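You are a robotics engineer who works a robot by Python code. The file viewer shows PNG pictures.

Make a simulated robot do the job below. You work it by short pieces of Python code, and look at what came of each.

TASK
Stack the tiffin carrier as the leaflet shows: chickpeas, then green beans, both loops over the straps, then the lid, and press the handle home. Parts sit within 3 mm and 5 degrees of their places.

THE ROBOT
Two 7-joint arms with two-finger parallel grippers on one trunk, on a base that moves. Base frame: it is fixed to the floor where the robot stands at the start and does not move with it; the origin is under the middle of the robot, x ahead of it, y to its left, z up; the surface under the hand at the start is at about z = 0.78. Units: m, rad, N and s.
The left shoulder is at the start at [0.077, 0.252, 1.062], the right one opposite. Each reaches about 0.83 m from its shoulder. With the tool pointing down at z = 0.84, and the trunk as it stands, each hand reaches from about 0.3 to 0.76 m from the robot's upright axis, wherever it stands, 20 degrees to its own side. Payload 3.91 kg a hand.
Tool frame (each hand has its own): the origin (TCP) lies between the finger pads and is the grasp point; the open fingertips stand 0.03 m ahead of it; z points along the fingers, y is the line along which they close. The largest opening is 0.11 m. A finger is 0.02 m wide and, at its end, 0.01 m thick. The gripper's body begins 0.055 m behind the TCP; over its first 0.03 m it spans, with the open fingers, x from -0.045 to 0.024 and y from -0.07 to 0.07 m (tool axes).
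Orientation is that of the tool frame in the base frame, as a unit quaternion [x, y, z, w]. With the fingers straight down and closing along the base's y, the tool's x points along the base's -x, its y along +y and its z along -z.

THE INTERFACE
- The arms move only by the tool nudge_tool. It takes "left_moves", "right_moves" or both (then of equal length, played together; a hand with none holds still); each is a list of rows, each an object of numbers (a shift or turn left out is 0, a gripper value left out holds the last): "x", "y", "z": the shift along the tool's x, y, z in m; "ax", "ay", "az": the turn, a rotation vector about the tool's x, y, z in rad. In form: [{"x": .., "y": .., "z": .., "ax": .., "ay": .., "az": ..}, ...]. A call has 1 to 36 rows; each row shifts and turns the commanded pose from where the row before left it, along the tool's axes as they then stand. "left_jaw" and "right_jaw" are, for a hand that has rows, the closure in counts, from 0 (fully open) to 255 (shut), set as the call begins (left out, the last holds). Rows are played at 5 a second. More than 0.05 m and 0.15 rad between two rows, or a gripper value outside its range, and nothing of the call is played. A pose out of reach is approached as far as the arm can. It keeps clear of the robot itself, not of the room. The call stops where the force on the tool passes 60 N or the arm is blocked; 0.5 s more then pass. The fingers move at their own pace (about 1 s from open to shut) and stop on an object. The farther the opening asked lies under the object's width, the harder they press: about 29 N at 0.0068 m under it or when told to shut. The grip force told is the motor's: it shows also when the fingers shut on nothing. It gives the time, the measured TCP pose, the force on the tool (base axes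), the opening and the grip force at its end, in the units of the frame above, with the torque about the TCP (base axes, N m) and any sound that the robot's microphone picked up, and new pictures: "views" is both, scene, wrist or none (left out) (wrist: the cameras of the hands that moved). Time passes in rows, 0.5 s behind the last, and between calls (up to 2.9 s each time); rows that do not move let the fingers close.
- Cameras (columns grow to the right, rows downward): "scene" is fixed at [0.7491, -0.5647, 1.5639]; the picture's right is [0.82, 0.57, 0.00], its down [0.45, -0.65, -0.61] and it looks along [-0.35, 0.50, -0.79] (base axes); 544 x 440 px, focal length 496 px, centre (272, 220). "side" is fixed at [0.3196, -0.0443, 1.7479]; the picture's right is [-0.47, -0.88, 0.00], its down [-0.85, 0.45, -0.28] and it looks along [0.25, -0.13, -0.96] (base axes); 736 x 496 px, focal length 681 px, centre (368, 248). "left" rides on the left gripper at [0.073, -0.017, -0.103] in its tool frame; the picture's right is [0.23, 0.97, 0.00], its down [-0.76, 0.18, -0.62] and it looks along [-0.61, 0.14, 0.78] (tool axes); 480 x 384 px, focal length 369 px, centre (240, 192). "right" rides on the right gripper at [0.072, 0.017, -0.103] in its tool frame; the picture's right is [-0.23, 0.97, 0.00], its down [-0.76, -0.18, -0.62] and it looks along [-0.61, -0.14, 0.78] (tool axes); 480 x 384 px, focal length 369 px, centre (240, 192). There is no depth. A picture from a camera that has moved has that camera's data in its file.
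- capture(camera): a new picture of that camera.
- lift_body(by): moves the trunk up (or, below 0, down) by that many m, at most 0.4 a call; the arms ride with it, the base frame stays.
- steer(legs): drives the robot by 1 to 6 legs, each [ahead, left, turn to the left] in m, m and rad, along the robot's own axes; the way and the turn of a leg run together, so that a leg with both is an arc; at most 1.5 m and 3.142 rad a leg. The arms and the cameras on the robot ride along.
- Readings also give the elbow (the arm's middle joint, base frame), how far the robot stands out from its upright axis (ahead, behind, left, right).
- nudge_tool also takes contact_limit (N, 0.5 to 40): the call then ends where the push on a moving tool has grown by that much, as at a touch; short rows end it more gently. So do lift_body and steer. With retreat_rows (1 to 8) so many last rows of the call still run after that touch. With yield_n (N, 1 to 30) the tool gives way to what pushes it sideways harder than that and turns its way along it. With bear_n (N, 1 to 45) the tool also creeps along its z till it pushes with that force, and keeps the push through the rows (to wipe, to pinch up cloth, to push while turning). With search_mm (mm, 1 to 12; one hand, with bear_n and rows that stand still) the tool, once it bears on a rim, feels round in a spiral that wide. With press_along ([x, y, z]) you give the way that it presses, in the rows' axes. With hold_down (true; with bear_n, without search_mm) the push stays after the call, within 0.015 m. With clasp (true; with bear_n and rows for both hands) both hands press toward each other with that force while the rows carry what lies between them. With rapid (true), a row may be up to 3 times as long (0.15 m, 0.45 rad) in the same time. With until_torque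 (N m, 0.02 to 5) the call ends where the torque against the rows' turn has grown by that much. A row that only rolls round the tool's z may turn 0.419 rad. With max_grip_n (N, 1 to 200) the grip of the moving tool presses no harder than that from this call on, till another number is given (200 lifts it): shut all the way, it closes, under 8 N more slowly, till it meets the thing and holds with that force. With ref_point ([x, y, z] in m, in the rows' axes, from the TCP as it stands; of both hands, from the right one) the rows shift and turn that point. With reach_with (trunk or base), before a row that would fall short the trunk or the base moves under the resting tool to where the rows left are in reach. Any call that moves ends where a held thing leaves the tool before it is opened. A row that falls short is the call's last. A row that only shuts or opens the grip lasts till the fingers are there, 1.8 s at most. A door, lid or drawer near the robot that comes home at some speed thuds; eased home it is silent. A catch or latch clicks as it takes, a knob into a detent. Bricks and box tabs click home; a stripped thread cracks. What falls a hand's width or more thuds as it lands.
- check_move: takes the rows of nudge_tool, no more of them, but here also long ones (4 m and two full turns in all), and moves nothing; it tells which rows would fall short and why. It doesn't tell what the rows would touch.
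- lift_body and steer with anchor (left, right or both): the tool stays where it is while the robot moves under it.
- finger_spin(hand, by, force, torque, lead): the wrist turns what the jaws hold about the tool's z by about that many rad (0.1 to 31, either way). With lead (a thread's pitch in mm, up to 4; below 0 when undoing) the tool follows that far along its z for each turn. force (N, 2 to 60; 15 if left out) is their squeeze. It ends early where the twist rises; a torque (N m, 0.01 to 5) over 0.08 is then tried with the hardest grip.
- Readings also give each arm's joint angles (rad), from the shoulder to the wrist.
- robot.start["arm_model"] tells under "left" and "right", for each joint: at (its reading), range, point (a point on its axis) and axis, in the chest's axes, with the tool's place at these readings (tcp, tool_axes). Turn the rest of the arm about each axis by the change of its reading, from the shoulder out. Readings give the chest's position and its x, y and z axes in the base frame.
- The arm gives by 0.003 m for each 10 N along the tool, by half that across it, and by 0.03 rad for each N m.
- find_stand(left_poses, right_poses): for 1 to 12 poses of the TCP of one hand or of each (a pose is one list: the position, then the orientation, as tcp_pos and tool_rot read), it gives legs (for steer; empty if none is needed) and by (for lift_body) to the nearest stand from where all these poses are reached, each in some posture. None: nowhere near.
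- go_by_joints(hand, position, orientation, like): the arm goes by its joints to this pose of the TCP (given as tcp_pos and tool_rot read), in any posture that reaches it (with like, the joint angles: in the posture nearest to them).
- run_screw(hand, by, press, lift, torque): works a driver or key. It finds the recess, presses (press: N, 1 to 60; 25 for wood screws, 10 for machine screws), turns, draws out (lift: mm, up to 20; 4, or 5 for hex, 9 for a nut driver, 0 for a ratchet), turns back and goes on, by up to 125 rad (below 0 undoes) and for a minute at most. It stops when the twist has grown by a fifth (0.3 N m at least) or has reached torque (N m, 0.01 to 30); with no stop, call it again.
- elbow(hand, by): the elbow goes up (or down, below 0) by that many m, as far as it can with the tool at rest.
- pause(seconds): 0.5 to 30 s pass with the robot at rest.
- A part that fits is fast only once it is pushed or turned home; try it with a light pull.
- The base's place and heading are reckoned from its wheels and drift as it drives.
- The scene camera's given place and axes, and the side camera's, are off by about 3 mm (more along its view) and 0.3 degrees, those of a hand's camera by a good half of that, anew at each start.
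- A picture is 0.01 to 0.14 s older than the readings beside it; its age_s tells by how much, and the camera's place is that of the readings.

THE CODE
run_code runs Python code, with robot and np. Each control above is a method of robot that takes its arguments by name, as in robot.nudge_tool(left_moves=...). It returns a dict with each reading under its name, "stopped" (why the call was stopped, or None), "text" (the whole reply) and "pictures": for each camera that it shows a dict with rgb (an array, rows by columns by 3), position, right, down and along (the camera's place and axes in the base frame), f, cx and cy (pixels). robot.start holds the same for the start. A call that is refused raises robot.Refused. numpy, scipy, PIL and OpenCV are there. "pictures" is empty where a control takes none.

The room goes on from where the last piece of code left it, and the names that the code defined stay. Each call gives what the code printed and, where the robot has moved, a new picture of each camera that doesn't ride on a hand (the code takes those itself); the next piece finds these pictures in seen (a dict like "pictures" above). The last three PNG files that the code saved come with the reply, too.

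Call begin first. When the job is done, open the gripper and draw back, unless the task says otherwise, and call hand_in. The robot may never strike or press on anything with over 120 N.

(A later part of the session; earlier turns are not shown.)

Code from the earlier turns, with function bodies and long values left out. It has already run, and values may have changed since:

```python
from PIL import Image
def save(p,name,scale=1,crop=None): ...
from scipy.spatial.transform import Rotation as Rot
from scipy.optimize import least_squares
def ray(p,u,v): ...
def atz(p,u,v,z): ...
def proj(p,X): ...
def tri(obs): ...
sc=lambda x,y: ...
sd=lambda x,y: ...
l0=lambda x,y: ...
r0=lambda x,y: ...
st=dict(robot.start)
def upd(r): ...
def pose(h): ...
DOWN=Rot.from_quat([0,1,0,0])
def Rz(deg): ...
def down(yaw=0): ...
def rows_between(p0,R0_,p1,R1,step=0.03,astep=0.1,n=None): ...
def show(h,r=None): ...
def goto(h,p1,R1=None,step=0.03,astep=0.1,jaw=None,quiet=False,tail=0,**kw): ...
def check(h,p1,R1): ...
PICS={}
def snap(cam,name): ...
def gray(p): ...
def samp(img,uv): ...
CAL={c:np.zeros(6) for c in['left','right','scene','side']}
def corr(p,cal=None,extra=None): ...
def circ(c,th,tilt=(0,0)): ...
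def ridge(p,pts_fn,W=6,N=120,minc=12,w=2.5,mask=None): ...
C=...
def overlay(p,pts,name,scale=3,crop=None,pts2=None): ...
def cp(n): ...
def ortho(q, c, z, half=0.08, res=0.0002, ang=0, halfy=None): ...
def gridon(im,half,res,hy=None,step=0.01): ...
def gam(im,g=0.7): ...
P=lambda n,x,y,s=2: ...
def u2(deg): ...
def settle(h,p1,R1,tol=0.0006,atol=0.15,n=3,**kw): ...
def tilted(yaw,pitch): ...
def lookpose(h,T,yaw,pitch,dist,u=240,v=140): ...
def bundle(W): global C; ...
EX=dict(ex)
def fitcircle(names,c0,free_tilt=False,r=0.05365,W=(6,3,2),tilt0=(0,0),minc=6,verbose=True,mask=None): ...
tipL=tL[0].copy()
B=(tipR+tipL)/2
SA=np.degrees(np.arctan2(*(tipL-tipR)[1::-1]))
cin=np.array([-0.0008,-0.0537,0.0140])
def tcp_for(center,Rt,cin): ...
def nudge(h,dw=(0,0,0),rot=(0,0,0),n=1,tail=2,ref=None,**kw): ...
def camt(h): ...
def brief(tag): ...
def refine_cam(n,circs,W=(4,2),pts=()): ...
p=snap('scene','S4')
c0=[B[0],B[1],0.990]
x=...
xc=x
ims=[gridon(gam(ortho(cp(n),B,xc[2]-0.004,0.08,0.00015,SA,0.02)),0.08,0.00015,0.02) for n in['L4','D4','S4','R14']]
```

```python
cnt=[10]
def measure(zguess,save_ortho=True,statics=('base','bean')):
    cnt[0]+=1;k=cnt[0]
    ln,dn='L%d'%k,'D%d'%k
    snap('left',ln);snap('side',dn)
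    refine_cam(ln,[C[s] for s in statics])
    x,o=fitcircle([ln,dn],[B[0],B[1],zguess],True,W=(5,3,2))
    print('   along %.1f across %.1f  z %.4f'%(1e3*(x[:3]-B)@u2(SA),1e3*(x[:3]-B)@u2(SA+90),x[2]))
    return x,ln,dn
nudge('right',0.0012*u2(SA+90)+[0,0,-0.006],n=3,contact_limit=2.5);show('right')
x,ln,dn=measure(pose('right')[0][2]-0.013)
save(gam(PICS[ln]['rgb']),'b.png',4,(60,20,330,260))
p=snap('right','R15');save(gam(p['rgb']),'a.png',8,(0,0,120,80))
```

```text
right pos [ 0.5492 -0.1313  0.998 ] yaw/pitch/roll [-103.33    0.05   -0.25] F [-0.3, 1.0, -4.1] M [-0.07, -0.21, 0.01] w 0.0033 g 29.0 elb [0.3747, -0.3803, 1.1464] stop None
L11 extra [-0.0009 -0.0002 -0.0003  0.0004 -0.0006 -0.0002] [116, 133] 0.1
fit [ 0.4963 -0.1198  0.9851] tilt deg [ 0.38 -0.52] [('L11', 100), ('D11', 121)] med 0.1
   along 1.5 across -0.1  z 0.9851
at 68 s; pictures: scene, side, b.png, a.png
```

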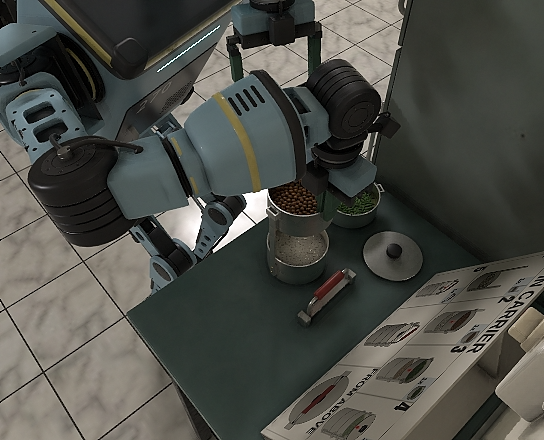

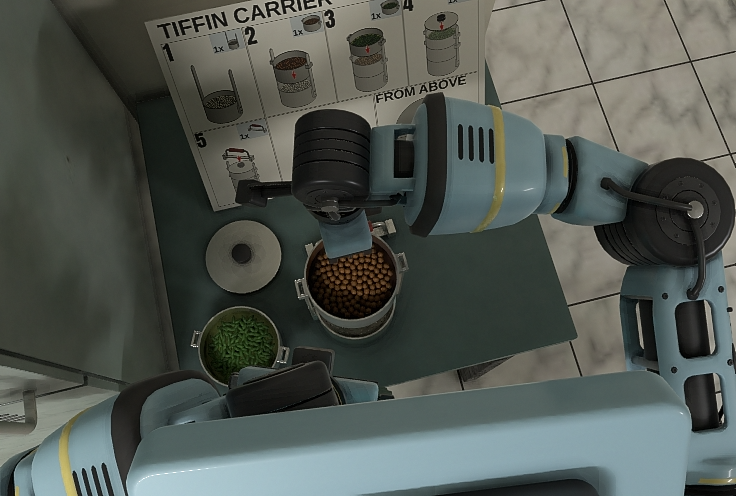

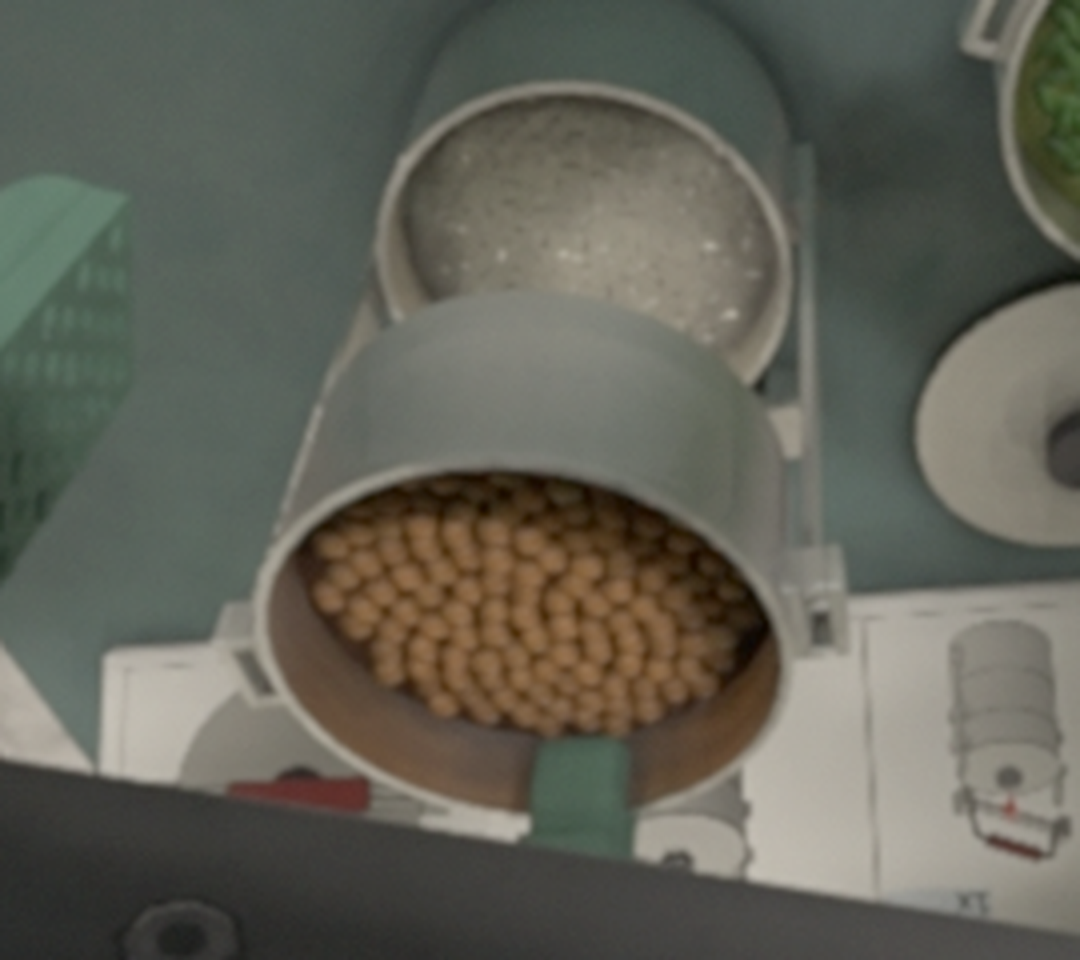

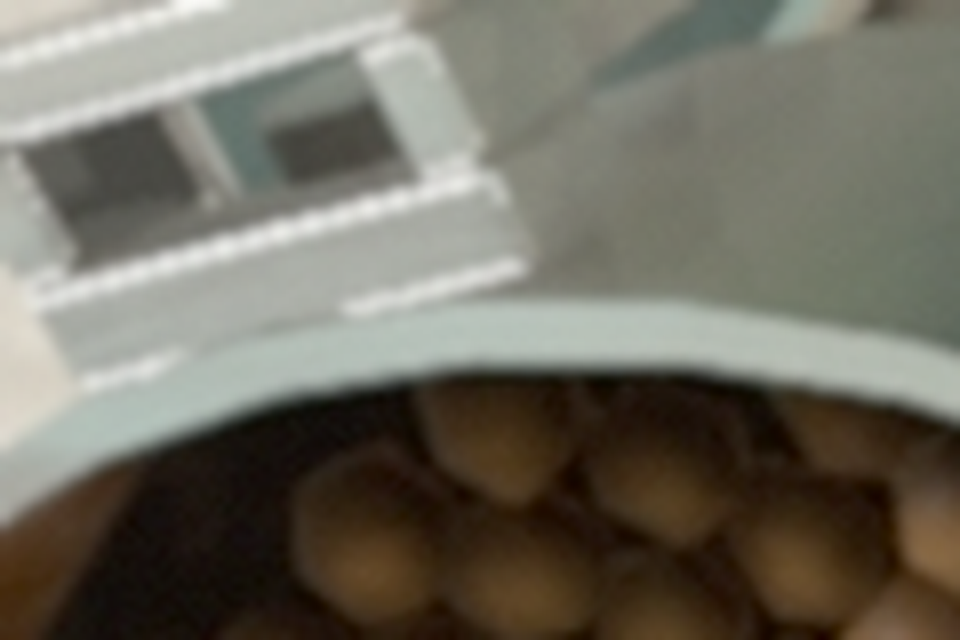

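```python
nudge('right',-0.001*u2(SA),contact_limit=2.5);show('right')
x,ln,dn=measure(x[2])
for i in range(4):
    e=(x[:3]-B);e[2]=0
    nudge('right',-0.6*e+[0,0,-0.004],n=2,contact_limit=2.5);show('right')
    x,ln,dn=measure(x[2]-0.004)
    if st['stopped'] or np.linalg.norm((x[:3]-B)[:2])>0.002:break
save(gam(PICS[ln]['rgb']),'b.png',4,(60,20,330,260))
save(gam(PICS[dn]['rgb']),'c.png',6,(270,200,430,350))
p=snap('right','R15');save(gam(p['rgb']),'a.png',8,(0,0,120,80))
```

```text
right pos [ 0.5473 -0.1328  0.9974] yaw/pitch/roll [-103.4     0.05   -0.25] F [-0.6, -1.3, -3.6] M [-0.05, -0.24, -0.04] w 0.0033 g 28.7 elb [0.3751, -0.3834, 1.1448] stop None
L12 extra [-0.001  -0.0002 -0.0003  0.0004 -0.0006 -0.0002] [118, 133] 0.1
fit [ 0.4957 -0.1211  0.9852] tilt deg [ 0.42 -0.51] [('L12', 109), ('D12', 127)] med 0.1
   along 0.1 across 0.2  z 0.9852
right pos [ 0.5478 -0.1328  0.9959] yaw/pitch/roll [-103.33    0.05   -0.25] F [0.5, 0.6, -4.0] M [-0.03, -0.23, 0.0] w 0.0033 g 29.2 elb [0.3721, -0.3824, 1.1423] stop None
L13 extra [-0.001  -0.0002 -0.0004  0.0004 -0.0006 -0.0002] [116, 131] 0.1
fit [ 0.4961 -0.1209  0.9824] tilt deg [ 0.49 -0.55] [('L13', 106), ('D13', 131)] med 0.1
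   along 0.3 across -0.1  z 0.9824
right pos [ 0.5468 -0.1329  0.99  ] yaw/pitch/roll [-103.33    0.05   -0.25] F [-0.2, -0.8, -3.7] M [-0.05, -0.24, 0.0] w 0.0033 g 29.1 elb [0.3724, -0.3844, 1.1426] stop None
L14 extra [-0.001  -0.0002 -0.0003  0.0004 -0.0005 -0.0001] [112, 131] 0.1
fit [ 0.4956 -0.121   0.978 ] tilt deg [ 0.52 -0.59] [('L14', 111), ('D14', 135)] med 0.1
   along 0.2 across 0.3  z 0.9780
right pos [ 0.5485 -0.1321  0.9857] yaw/pitch/roll [-103.33    0.05   -0.25] F [0.6, 0.0, -3.6] M [-0.06, -0.21, 0.01] w 0.0033 g 28.7 elb [0.3745, -0.3829, 1.1407] stop None
L15 extra [-0.001  -0.0002 -0.0002  0.0004 -0.0005 -0.0001] [107, 131] 0.1
fit [ 0.4959 -0.1211  0.9724] tilt deg [ 0.6  -0.62] [('L15', 118), ('D15', 134)] med 0.1
   along 0.1 across 0.0  z 0.9724
right pos [ 0.5482 -0.1326  0.982 ] yaw/pitch/roll [-103.33    0.05   -0.25] F [1.0, 0.1, -4.2] M [-0.04, -0.2, 0.0] w 0.0033 g 28.8 elb [0.3744, -0.3825, 1.139] stop None
L16 extra [-0.001  -0.0002 -0.0003  0.0004 -0.0006 -0.0002] [108, 133] 0.1
fit [ 0.4957 -0.1203  0.9696] tilt deg [ 0.57 -0.61] [('L16', 118), ('D16', 133)] med 0.11
   along 0.9 across 0.3  z 0.9696
at 73 s; pictures: scene, side, b.png, c.png, a.png
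```

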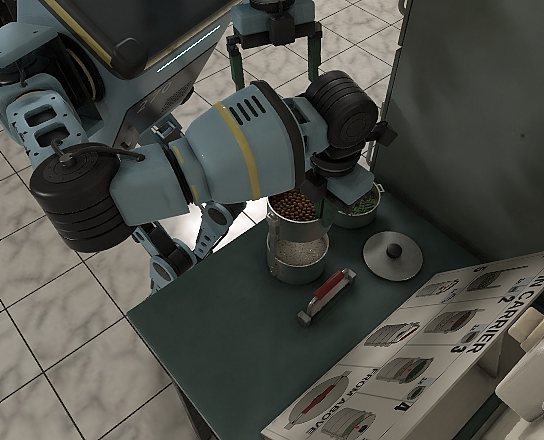

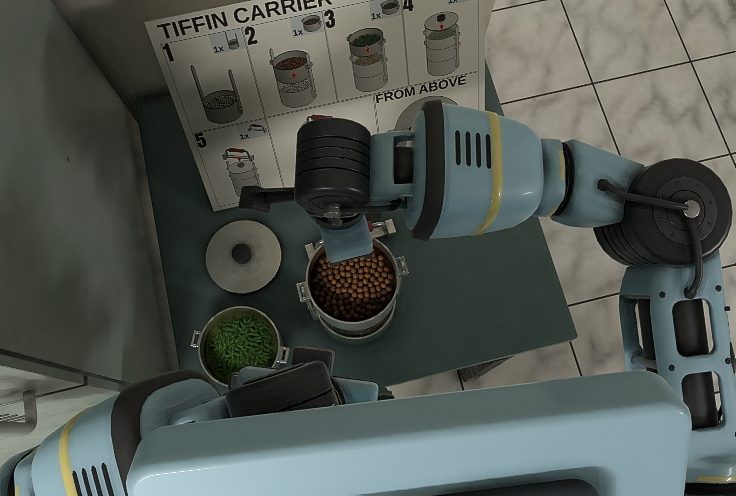

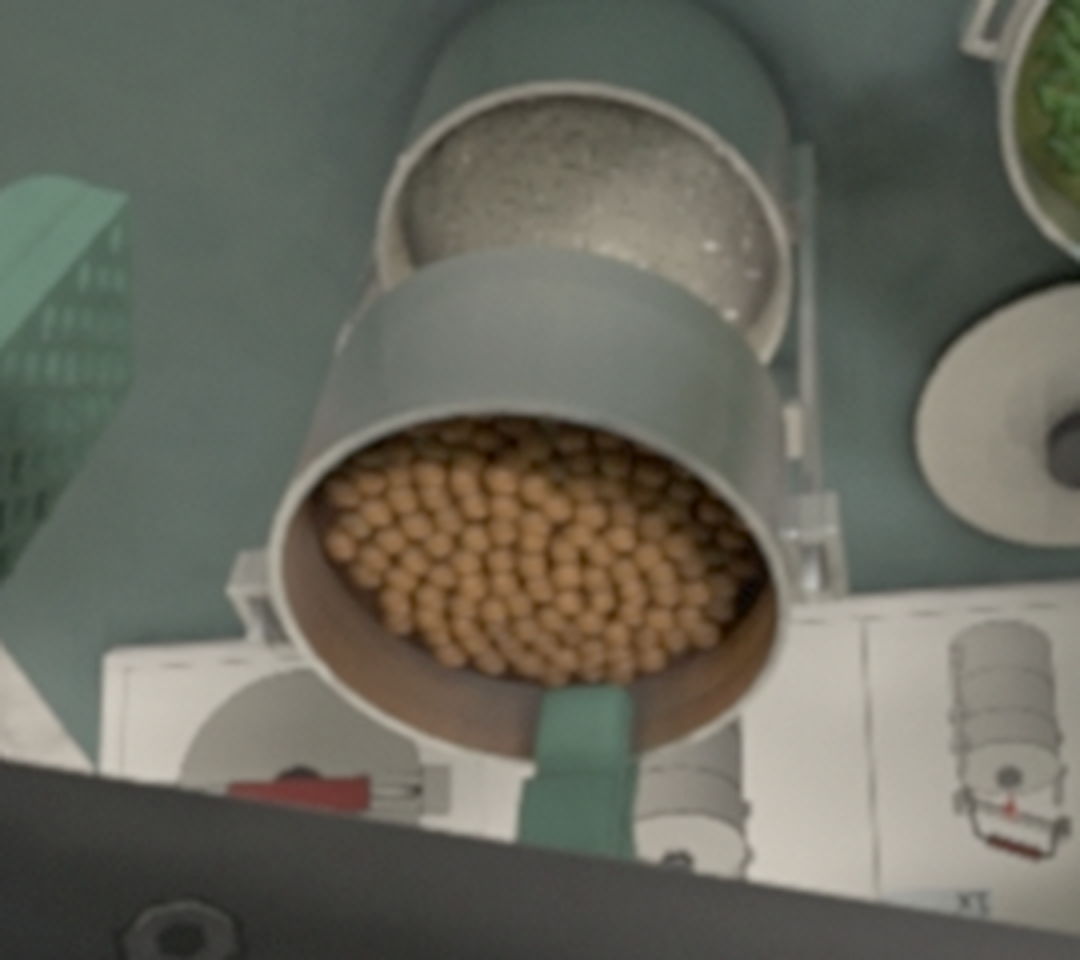

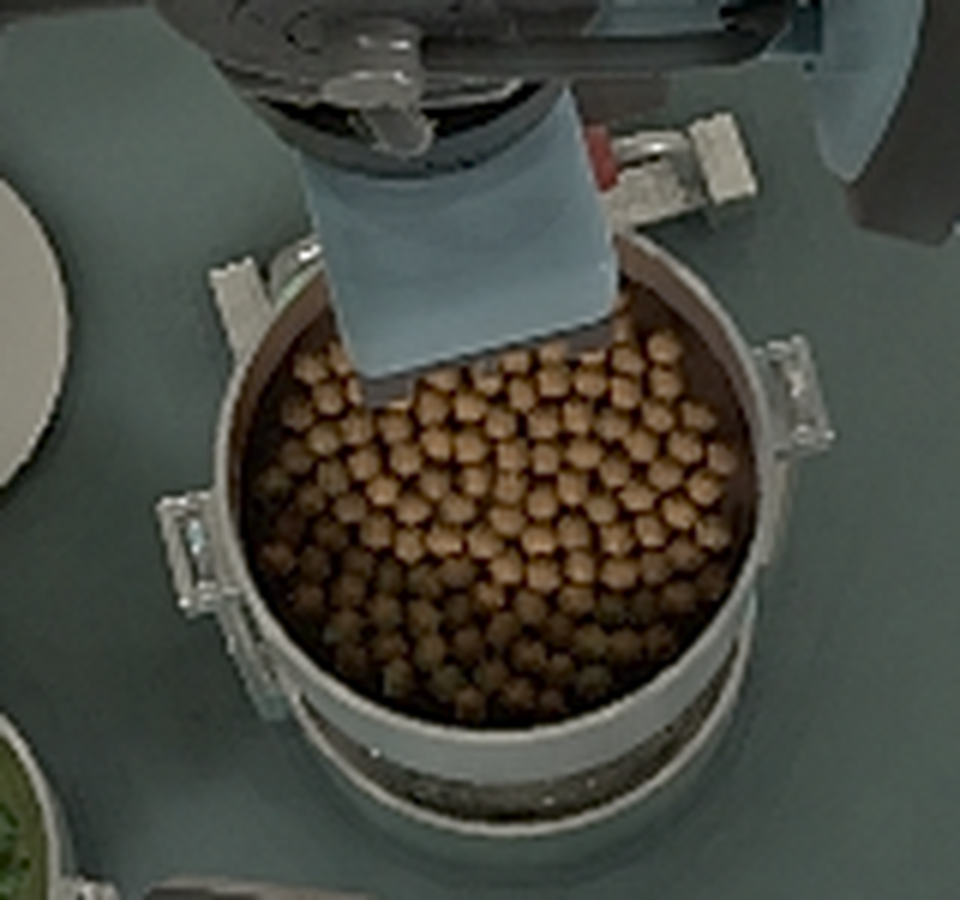

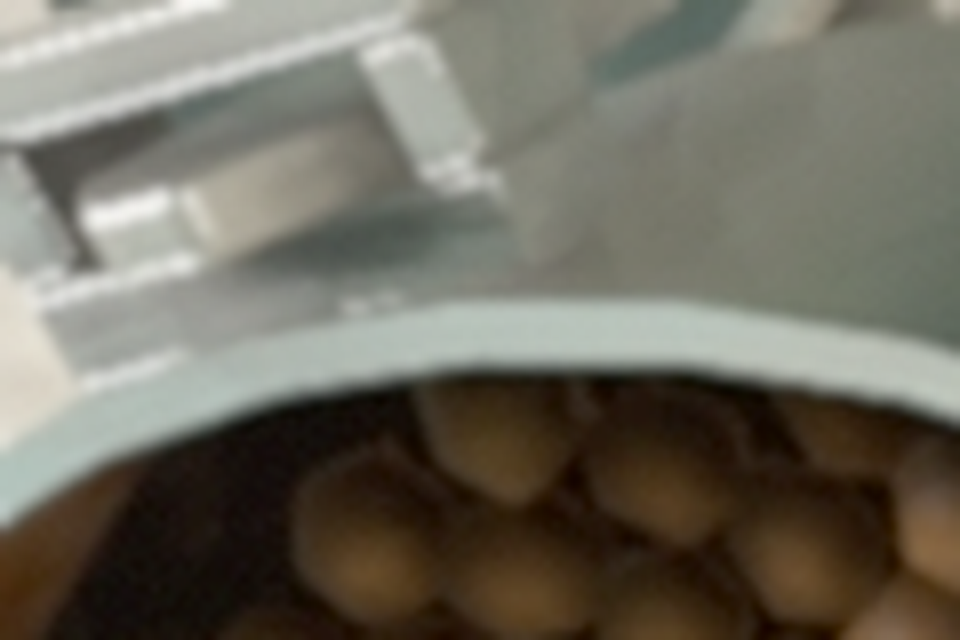

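```python
e=(x[:3]-B);e[2]=0
nudge('right',-0.6*e+[0,0,-0.006],rot=(0.5,0.4,0),n=3,ref=cin,contact_limit=2.5);show('right')
x,ln,dn=measure(x[2]-0.006)
while x[2]>0.918 and not st['stopped'] and np.linalg.norm((x[:3]-B)[:2])<0.0025:
    e=(x[:3]-B);e[2]=0;dz=min(0.008,x[2]-0.914)
    nudge('right',-0.6*e+[0,0,-dz],n=3,contact_limit=2.5);show('right')
    x,ln,dn=measure(x[2]-dz)
save(gam(PICS[ln]['rgb']),'b.png',4,(60,0,330,240))
save(gam(PICS[dn]['rgb']),'c.png',6,(270,200,430,350))
```

```text
right pos [ 0.5474 -0.1331  0.9752] yaw/pitch/roll [-103.4     0.7    -0.33] F [0.9, -0.3, -4.4] M [-0.05, -0.2, 0.02] w 0.0033 g 29.4 elb [0.3735, -0.3906, 1.1357] stop None
L17 extra [-0.001  -0.0002 -0.0003  0.0003 -0.0006 -0.    ] [109, 131] 0.11
fit [ 0.4962 -0.1218  0.963 ] tilt deg [ 0.42 -0.04] [('L17', 114), ('D17', 139)] med 0.1
   along -0.5 across -0.5  z 0.9630
right pos [ 0.5473 -0.1331  0.968 ] yaw/pitch/roll [-103.4     0.7    -0.33] F [-0.7, 0.3, -3.7] M [-0.02, -0.18, 0.03] w 0.0033 g 28.5 elb [0.3717, -0.3881, 1.1342] stop None
L18 extra [-0.001  -0.0002 -0.0003  0.0005 -0.0006 -0.0001] [109, 133] 0.11
fit [ 0.4954 -0.1214  0.9567] tilt deg [0.45 0.03] [('L18', 123), ('D18', 141)] med 0.1
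   along -0.2 across 0.4  z 0.9567
right pos [ 0.5475 -0.1338  0.9605] yaw/pitch/roll [-103.4     0.7    -0.33] F [-0.1, -0.6, -4.7] M [-0.03, -0.21, 0.02] w 0.0033 g 29.1 elb [0.3743, -0.39, 1.1287] stop None
L19 extra [-0.0009 -0.0002 -0.0004  0.0003 -0.0008 -0.0004] [109, 133] 0.12
fit [ 0.4953 -0.1216  0.9477] tilt deg [0.45 0.04] [('L19', 131), ('D19', 139)] med 0.1
   along -0.5 across 0.5  z 0.9477
right pos [ 0.5477 -0.1322  0.9526] yaw/pitch/roll [-103.4     0.7    -0.33] F [-0.1, -1.7, -4.5] M [-0.09, -0.21, 0.03] w 0.0033 g 29.1 elb [0.3742, -0.3912, 1.1223] stop None
L20 extra [-0.001  -0.0002 -0.0003  0.0004 -0.0005 -0.    ] [110, 133] 0.11
fit [ 0.496  -0.1208  0.9394] tilt deg [0.42 0.1 ] [('L20', 129), ('D20', 143)] med 0.1
   along 0.4 across -0.1  z 0.9394
right pos [ 0.5478 -0.1328  0.9435] yaw/pitch/roll [-103.4     0.7    -0.33] F [0.3, 0.1, -3.6] M [-0.08, -0.17, 0.0] w 0.0033 g 28.9 elb [0.3772, -0.3921, 1.121] stop None
L21 extra [-0.001  -0.0002 -0.0003  0.0005 -0.0005 -0.    ] [104, 133] 0.12
fit [ 0.4951 -0.121   0.9318] tilt deg [0.23 0.06] [('L21', 136), ('D21', 144)] med 0.1
   along 0.0 across 0.7  z 0.9318
right pos [ 0.5485 -0.1338  0.9377] yaw/pitch/roll [-103.4     0.7    -0.33] F [-0.3, -0.6, -4.2] M [-0.02, -0.22, 0.02] w 0.0033 g 29.2 elb [0.3736, -0.3924, 1.1187] stop None
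L22 extra [-0.0011 -0.0002 -0.0002  0.0005 -0.0004  0.    ] [100, 133] 0.12
fit [ 0.4955 -0.1219  0.9248] tilt deg [0.24 0.13] [('L22', 150), ('D22', 145)] med 0.1
   along -0.7 across 0.2  z 0.9248
right pos [ 0.5482 -0.134   0.9272] yaw/pitch/roll [-103.4     0.7    -0.33] F [0.5, -0.2, -3.5] M [-0.05, -0.17, 0.02] w 0.0033 g 29.5 elb [0.3747, -0.3926, 1.1092] stop None
L23 extra [-0.0009 -0.0002 -0.0004  0.0002 -0.0004 -0.0007] [94, 129] 0.16
fit [ 0.4957 -0.1216  0.9158] tilt deg [0.22 0.09] [('L23', 164), ('D23', 145)] med 0.09
   along -0.4 across 0.1  z 0.9158
at 82 s; pictures: scene, side, b.png, c.png
```

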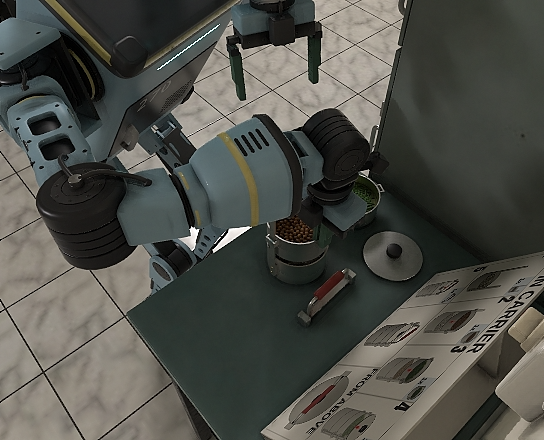

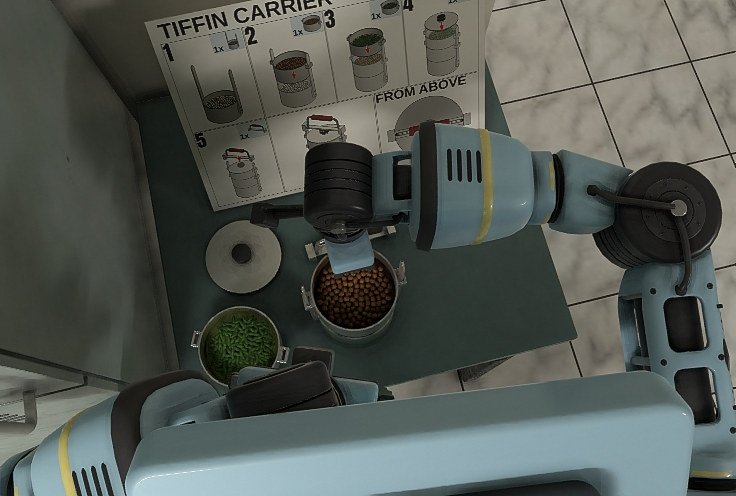

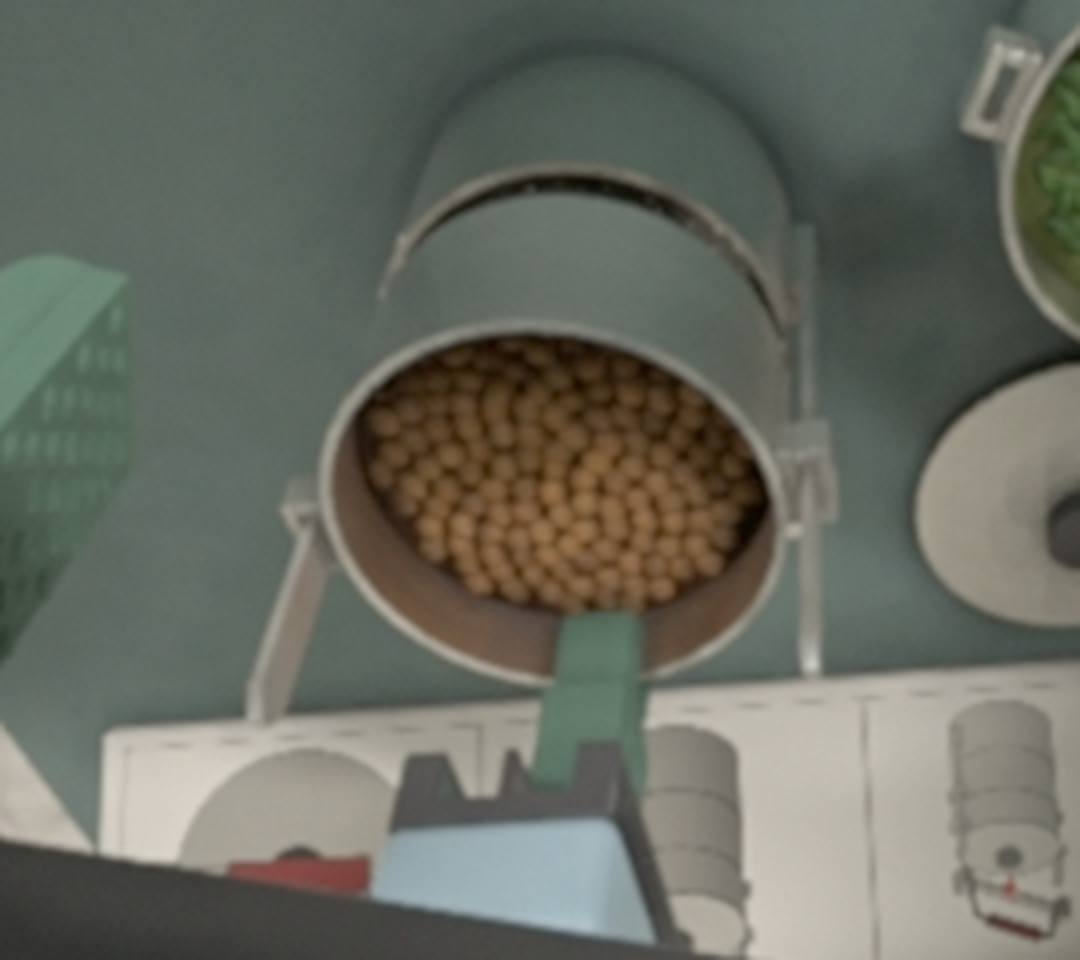

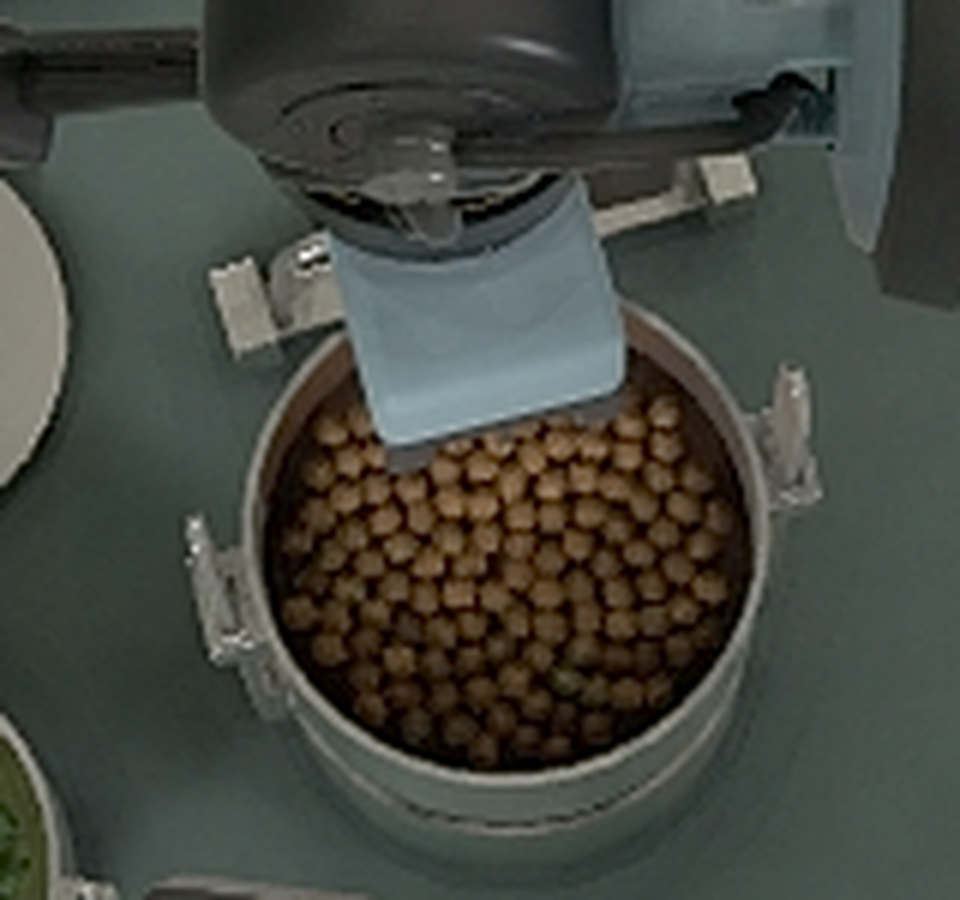

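```python
for i in range(9):
    e=(x[:3]-B);e[2]=0
    nudge('right',-0.4*e+[0,0,-0.002],n=2,tail=4,contact_limit=6);show('right')
    x,ln,dn=measure(x[2]-0.002,statics=('bean','base') if x[2]>0.912 else('bean',))
    if st['stopped'] or st['right_force'][2]>0.5:break
save(gam(PICS[ln]['rgb']),'b.png',4,(60,0,330,240))
save(gam(PICS[dn]['rgb']),'c.png',6,(270,200,430,350))
```

```text
right pos [ 0.5469 -0.1324  0.9262] yaw/pitch/roll [-103.4     0.7    -0.33] F [-0.5, -0.9, -4.2] M [-0.07, -0.21, 0.01] w 0.0033 g 29.1 elb [0.3759, -0.3918, 1.1134] stop None
L24 extra [-0.001  -0.0001 -0.0001  0.0002 -0.0001 -0.0012] [132, 72] 0.17
fit [ 0.4953 -0.1202  0.9142] tilt deg [0.15 0.14] [('L24', 155), ('D24', 148)] med 0.09
   along 0.9 across 0.7  z 0.9142
right pos [ 0.5481 -0.1329  0.9251] yaw/pitch/roll [-103.4     0.7    -0.33] F [-0.7, -0.4, -4.8] M [-0.06, -0.21, -0.01] w 0.0033 g 29.0 elb [0.3751, -0.3915, 1.1109] stop None
L25 extra [-0.0009 -0.0001 -0.      0.0002 -0.0001 -0.0013] [130, 67] 0.13
fit [ 0.4958 -0.121   0.9122] tilt deg [0.2  0.21] [('L25', 160), ('D25', 148)] med 0.1
   along 0.3 across 0.1  z 0.9122
right pos [ 0.5482 -0.134   0.9231] yaw/pitch/roll [-103.4     0.7    -0.33] F [-0.6, -0.8, -4.5] M [-0.07, -0.19, 0.0] w 0.0033 g 28.7 elb [0.3769, -0.3906, 1.1107] stop None
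L26 extra [-0.0009 -0.0001  0.      0.0003 -0.0001 -0.0011] [132, 60] 0.11
fit [ 0.4966 -0.1211  0.9103] tilt deg [0.2  0.19] [('L26', 158), ('D26', 145)] med 0.1
   along 0.3 across -0.7  z 0.9103
right pos [ 0.5481 -0.1336  0.9202] yaw/pitch/roll [-103.4     0.7    -0.33] F [-0.1, 0.6, -4.8] M [-0.05, -0.21, -0.01] w 0.0033 g 29.0 elb [0.3754, -0.3905, 1.1081] stop None
L27 extra [-0.001  -0.0002 -0.0002  0.0004 -0.0003 -0.0003] [132] 0.1
fit [ 0.4964 -0.122   0.9074] tilt deg [0.27 0.16] [('L27', 159), ('D27', 147)] med 0.09
   along -0.6 across -0.7  z 0.9074
right pos [ 0.5485 -0.1329  0.9173] yaw/pitch/roll [-103.4     0.7    -0.33] F [0.0, -0.4, -3.5] M [-0.06, -0.21, 0.02] w 0.0033 g 28.8 elb [0.3759, -0.3927, 1.1069] stop None
L28 extra [-0.001  -0.0002 -0.0002  0.0004 -0.0003 -0.0003] [132] 0.1
fit [ 0.4957 -0.1212  0.9054] tilt deg [0.24 0.16] [('L28', 159), ('D28', 151)] med 0.1
   along 0.0 across 0.2  z 0.9054
right pos [ 0.5476 -0.1339  0.9153] yaw/pitch/roll [-103.4     0.7    -0.33] F [0.2, 0.4, -4.5] M [-0.07, -0.2, -0.01] w 0.0033 g 29.2 elb [0.3775, -0.3921, 1.1078] stop None
L29 extra [-0.001  -0.0002 -0.0002  0.0004 -0.0003 -0.0003] [132] 0.1
fit [ 0.4956 -0.1219  0.9028] tilt deg [0.19 0.18] [('L29', 156), ('D29', 149)] med 0.08
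   along -0.7 across 0.0  z 0.9028
right pos [ 0.5475 -0.1335  0.9117] yaw/pitch/roll [-103.4     0.61   -0.4 ] F [0.6, 0.1, -3.1] M [-0.05, -0.16, 0.01] w 0.0033 g 29.0 elb [0.3771, -0.3916, 1.1083] stop None
L30 extra [-0.001  -0.0002 -0.0002  0.0004 -0.0003 -0.0003] [130] 0.1
fit [ 0.496  -0.1213  0.901 ] tilt deg [0.12 0.06] [('L30', 156), ('D30', 148)] med 0.1
   along -0.1 across -0.2  z 0.9010
right pos [ 0.5477 -0.1335  0.9116] yaw/pitch/roll [-103.4     0.52   -0.47] F [0.2, -0.1, -0.9] M [-0.1, -0.14, 0.01] w 0.0033 g 29.3 elb [0.3771, -0.3916, 1.1083] stop None
L31 extra [-0.0011 -0.0002 -0.0002  0.0005 -0.0003 -0.0003] [133] 0.11
fit [ 0.4962 -0.1212  0.901 ] tilt deg [0.02 0.01] [('L31', 155), ('D31', 146)] med 0.1
   along 0.0 across -0.3  z 0.9010
right pos [ 0.5477 -0.1334  0.9116] yaw/pitch/roll [-103.4     0.52   -0.47] F [-0.5, 0.3, 3.7] M [-0.18, -0.11, -0.02] w 0.0029 g 29.3 elb [0.376, -0.3935, 1.1051] stop None
L32 extra [-0.0004  0.0015  0.0001 -0.0007 -0.0013 -0.0001] [134] 0.1
fit [ 0.496  -0.1212  0.9011] tilt deg [ 0.   -0.08] [('L32', 120), ('D32', 149)] med 0.09
   along 0.0 across -0.2  z 0.9011
at 94 s; pictures: scene, side, b.png, c.png
```

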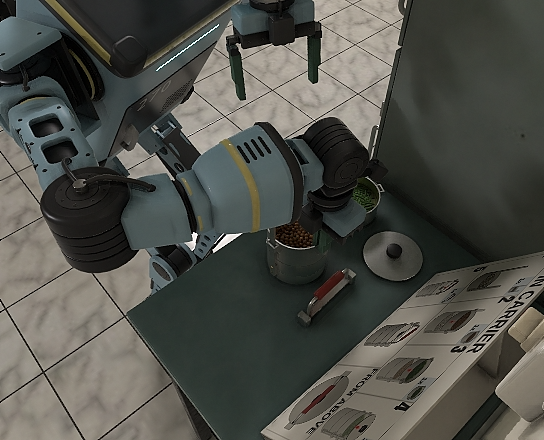

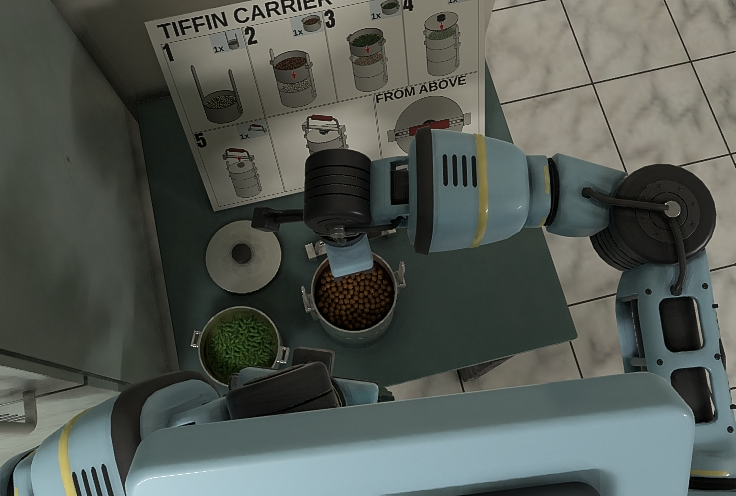

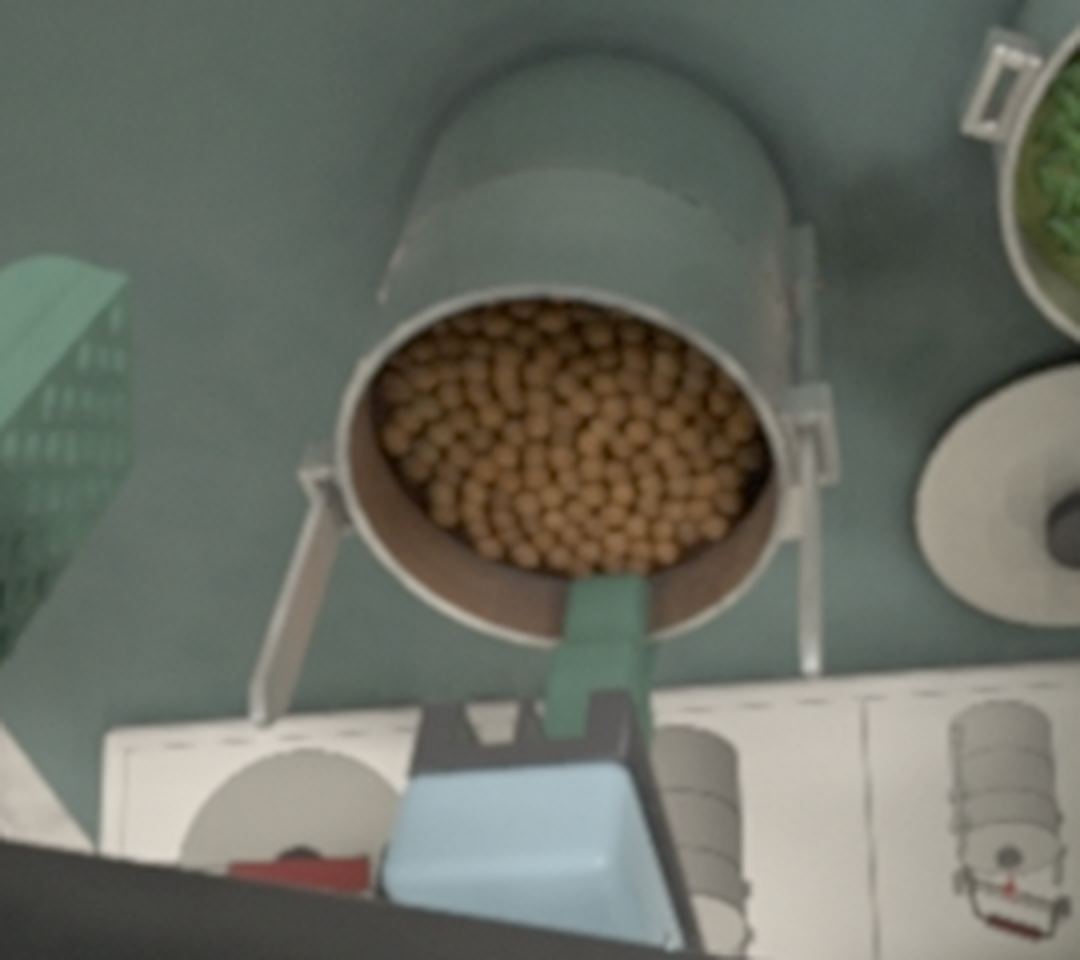

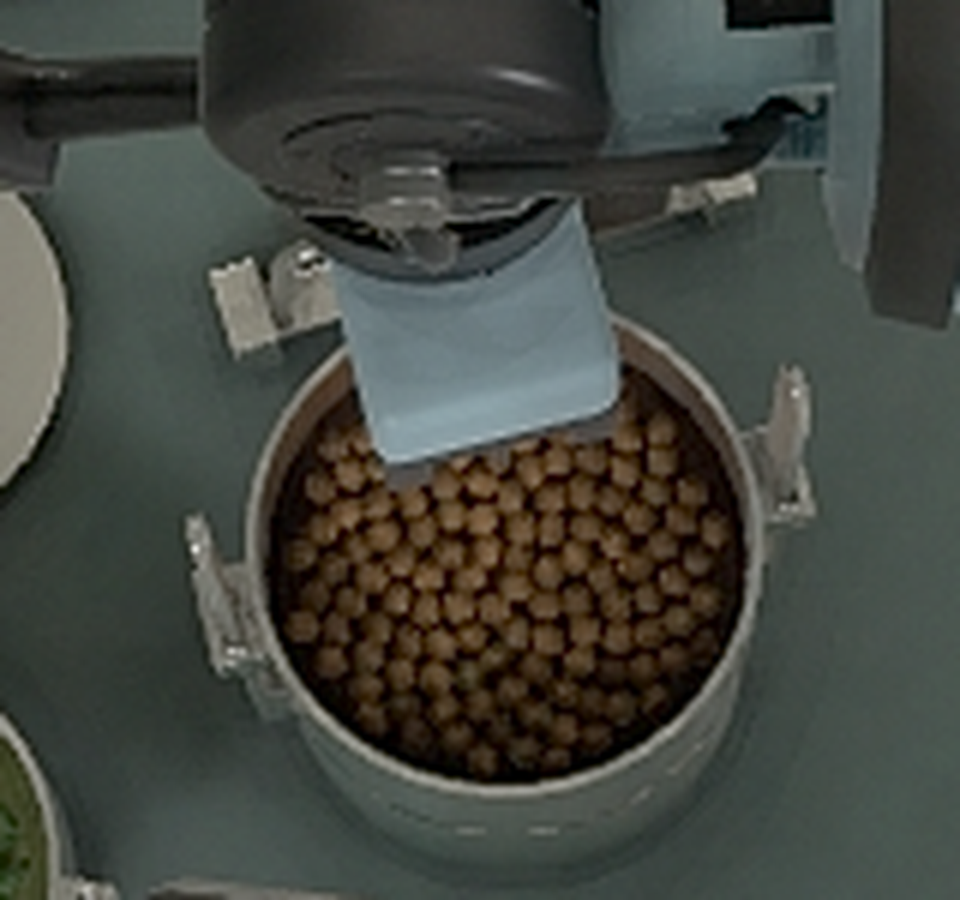

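```python
nudge('right',(0,0,0.0012),tail=2);show('right')
upd(robot.nudge_tool(right_moves=[{'x':0}]*5,right_jaw=215));show('right')
nudge('right',(0,0,0.03),n=6,contact_limit=4);show('right')
nudge('right',(0,0,0.10),n=5);show('right')
x,ln,dn=measure(0.901,statics=('bean',))
C['chick2']=np.array([*x[:3],0.05365])
p=snap('right','R16');save(p,'a.png',2)
r=goto('left',[0.36,0.15,1.09],down(0),tail=1);print(r['text'])
```

```text
right pos [ 0.5477 -0.1334  0.9116] yaw/pitch/roll [-103.4     0.52   -0.47] F [-1.6, 0.0, 2.0] M [-0.17, -0.11, 0.0] w 0.0029 g 28.7 elb [0.376, -0.3935, 1.1051] stop None
right pos [ 0.5478 -0.1336  0.9116] yaw/pitch/roll [-103.49    0.59   -0.56] F [-0.2, 0.4, 0.6] M [0.0, 0.02, 0.01] w 0.0171 g 0.1 elb [0.3763, -0.3916, 1.1057] stop None
right pos [ 0.5484 -0.1335  0.9408] yaw/pitch/roll [-103.49    0.59   -0.56] F [0.1, -0.1, 0.5] M [0.0, 0.02, -0.01] w 0.0171 g 0.0 elb [0.3734, -0.3934, 1.1189] stop None
right pos [ 0.5475 -0.136   1.0385] yaw/pitch/roll [-103.49    0.59   -0.56] F [-0.5, 0.4, -0.3] M [-0.03, 0.03, -0.01] w 0.0171 g 0.1 elb [0.3702, -0.3783, 1.1592] stop None
L33 extra [-0.0005  0.0015  0.0001 -0.0006 -0.0009 -0.0001] [133] 0.11
fit [ 0.4961 -0.1212  0.9011] tilt deg [-0.04 -0.07] [('L33', 146), ('D33', 180)] med 0.09
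   along 0.1 across -0.3  z 0.9011
left pos [0.3813 0.0057 1.091 ] yaw/pitch/roll [-29.26  -8.93  -0.16] F [0.4, 0.4, -0.9] M [-0.02, 0.01, -0.01] w 0.11 g 0.0 elb [0.387, 0.3131, 1.1753] stop None
time_s: 101.3
left_tcp_pos: [0.3813, 0.0057, 1.091]
left_tool_rot: [0.252, 0.965, -0.021, 0.075]
left_force: [0.4, 0.4, -0.9]
left_moment: [-0.02, 0.01, -0.01]
left_gripper_width: 0.11
left_gripper_force: 0.0
left_joint angles: [2.424, 0.26, -1.199, 1.913, -1.285, 1.819, -1.92]
left_elbow: [0.387, 0.3131, 1.1753]
left hand out of reach, approached as far as the arm can: row 2 (row 2: the arm would meet the robot's body; short by 0.02 m and 0.07 rad)
right_tcp_pos: [0.548, -0.1363, 1.0387]
right_tool_rot: [0.785, 0.619, 0.001, -0.008]
right_force: [0.3, -0.2, 0.3]
right_moment: [-0.01, 0.02, 0.04]
right_gripper_width: 0.0171
right_gripper_force: 0.0
right_joint angles: [2.443, 0.482, -1.553, 1.482, -1.292, 1.751, -0.305]
right_elbow: [0.3686, -0.3792, 1.1667]
left joints allow a turn about the tool's z of: [1.047, -1.396]
trunk travel left (down, up): [-0.327, 0.187]
robot x, y, heading: [-0.0031, -0.0025, -0.006]
stands out: [0.609, 0.31, 0.374, 0.447]
chest position: [0.059, -0.0005, 1.0777]
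chest axes: [[0.8487, 0.0001, -0.5288], [0.0001, 1.0, 0.0003], [0.5288, -0.0003, 0.8487]]
at 101 s; pictures: scene, side, a.png
```

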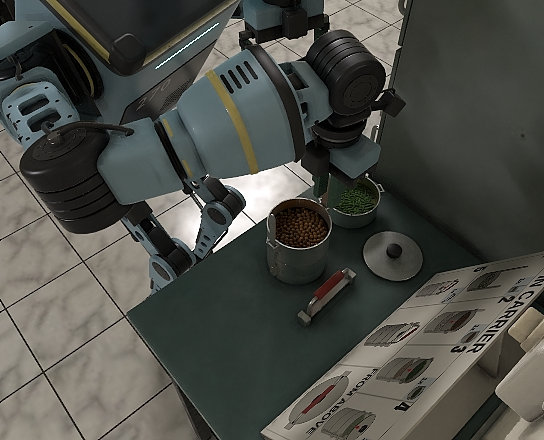

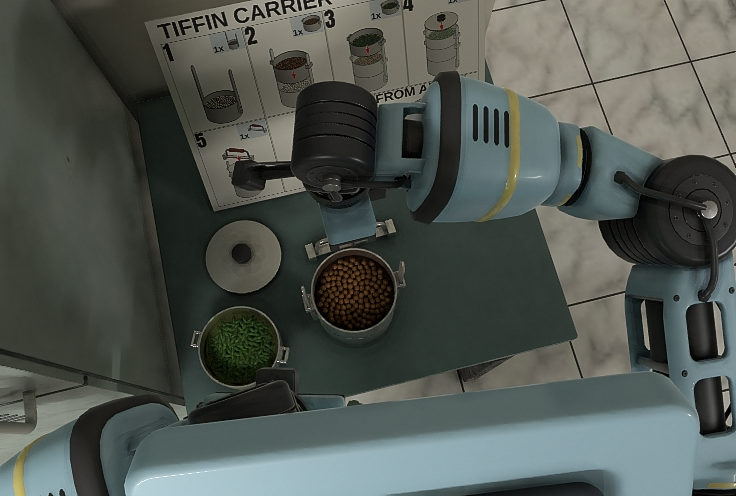

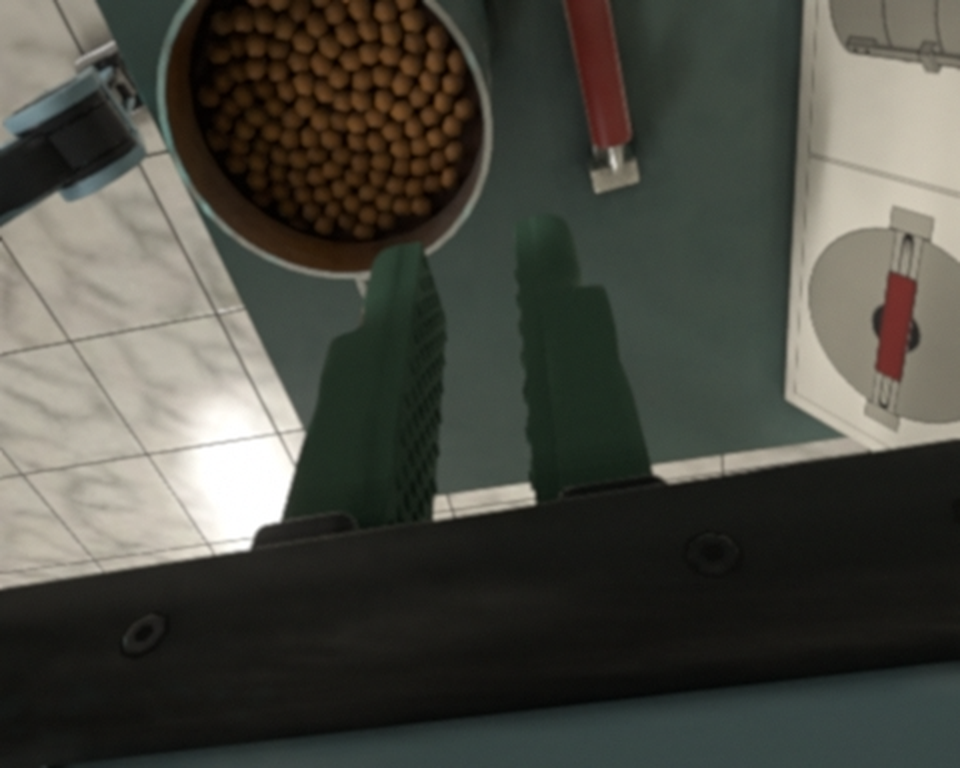

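```python
check('left',[0.39,0.04,1.04],down(0))
check('left',[0.36,0.15,1.04],down(0))
check('left',[0.34,0.20,1.0],down(0))
gb=C['bean'][:3]+0.0536*u2(51.9-90);print(gb)
check('right',[gb[0],gb[1],1.03],down(-128.1))
check('right',[gb[0],gb[1],0.843],down(-128.1))
```

```text
every row is in reach
every row is in reach
every row is in reach
[0.5571 0.0117 0.8291]
every row is in reach
every row is in reach
at 101 s; pictures: scene, side
```

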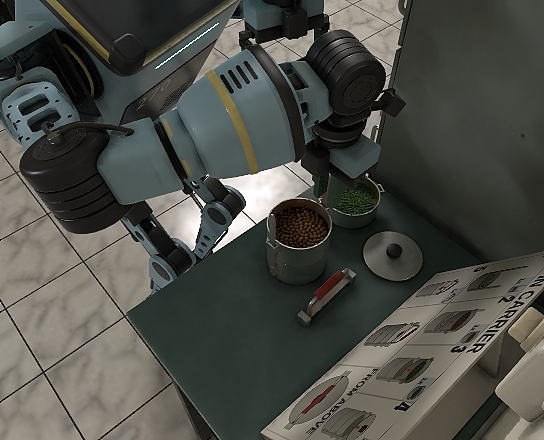

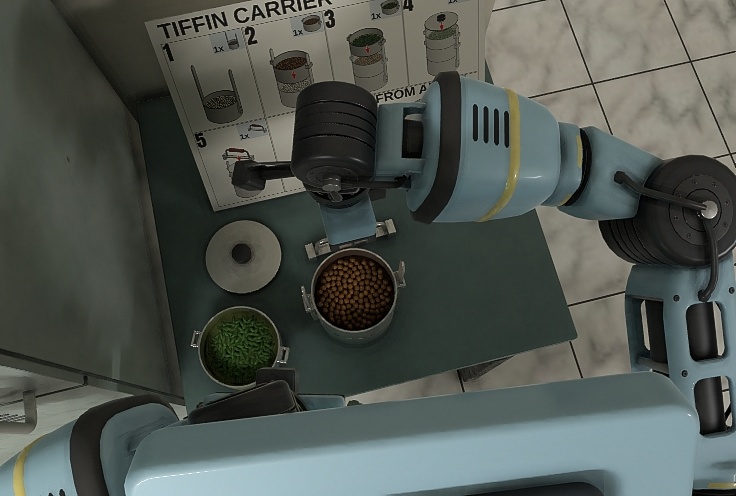

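```python
goto('left',[0.35,0.17,1.02],down(-20),step=0.025,tail=1)
goto('right',[gb[0],gb[1],1.035],down(-128.1),step=0.02,tail=2)
def armpts(h):
    m=robot.start['arm_model'][h];q=np.array(st[h+'_joint angles'])-np.array(m['at'])
    pts=[np.array(p,float) for p in m['point']]+[np.array(m['tcp'],float)];ax=[np.array(a,float) for a in m['axis']]
    for i in range(7):
        Rr=Rot.from_rotvec(ax[i]/np.linalg.norm(ax[i])*q[i])
        for j in range(i+1,8):pts[j]=pts[i]+Rr.apply(pts[j]-pts[i])
        for j in range(i+1,7):ax[j]=Rr.apply(ax[j])
    A=np.array(st['chest axes']);c=np.array(st['chest position'])
    return np.array([c+A.T@p for p in pts]),np.array([A.T@a for a in ax])
pts,ax=armpts('right');print(pts);print(st['right_elbow'],st['right_joint angles'])
p=snap('right','R17');save(p,'a.png',2)
p=snap('scene','S17')
line=np.array([pts[3]+(pts[5]-pts[3])*s for s in np.linspace(0,1,21)])
overlay(p,proj(cp('S17'),np.vstack([pts,line])),'b.png',2.5)
p=snap('side','D17b');overlay(p,proj(cp('D17b'),np.vstack([pts,line])),'c.png',2)
None
```

```text
left pos [0.3519 0.1673 1.0178] yaw/pitch/roll [-20.04  -0.17  -0.32] F [0.3, -0.2, 0.2] M [0.01, 0.04, 0.01] w 0.11 g 0.1 elb [0.3205, 0.469, 1.139] stop None
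right pos [0.5563 0.015  1.038 ] yaw/pitch/roll [-128.05   -0.05    0.1 ] F [-0.9, -0.3, 0.4] M [0.0, 0.0, 0.01] w 0.0171 g 0.1 elb [0.3945, -0.2422, 1.1737] stop None
[[ 0.0758 -0.1824  1.0668]
 [ 0.0758 -0.2524  1.0668]
 [ 0.1703 -0.2582  1.0985]
 [ 0.3924 -0.2417  1.1729]
 [ 0.4616 -0.1693  1.1959]
 [ 0.5555  0.0147  1.2268]
 [ 0.5555  0.0146  1.1718]
 [ 0.5555  0.0143  1.0368]]
[0.3945, -0.2422, 1.1737] [2.452, 0.058, -1.574, 1.136, -1.283, 1.721, 0.192]
at 106 s; pictures: scene, side, a.png, b.png, c.png
```

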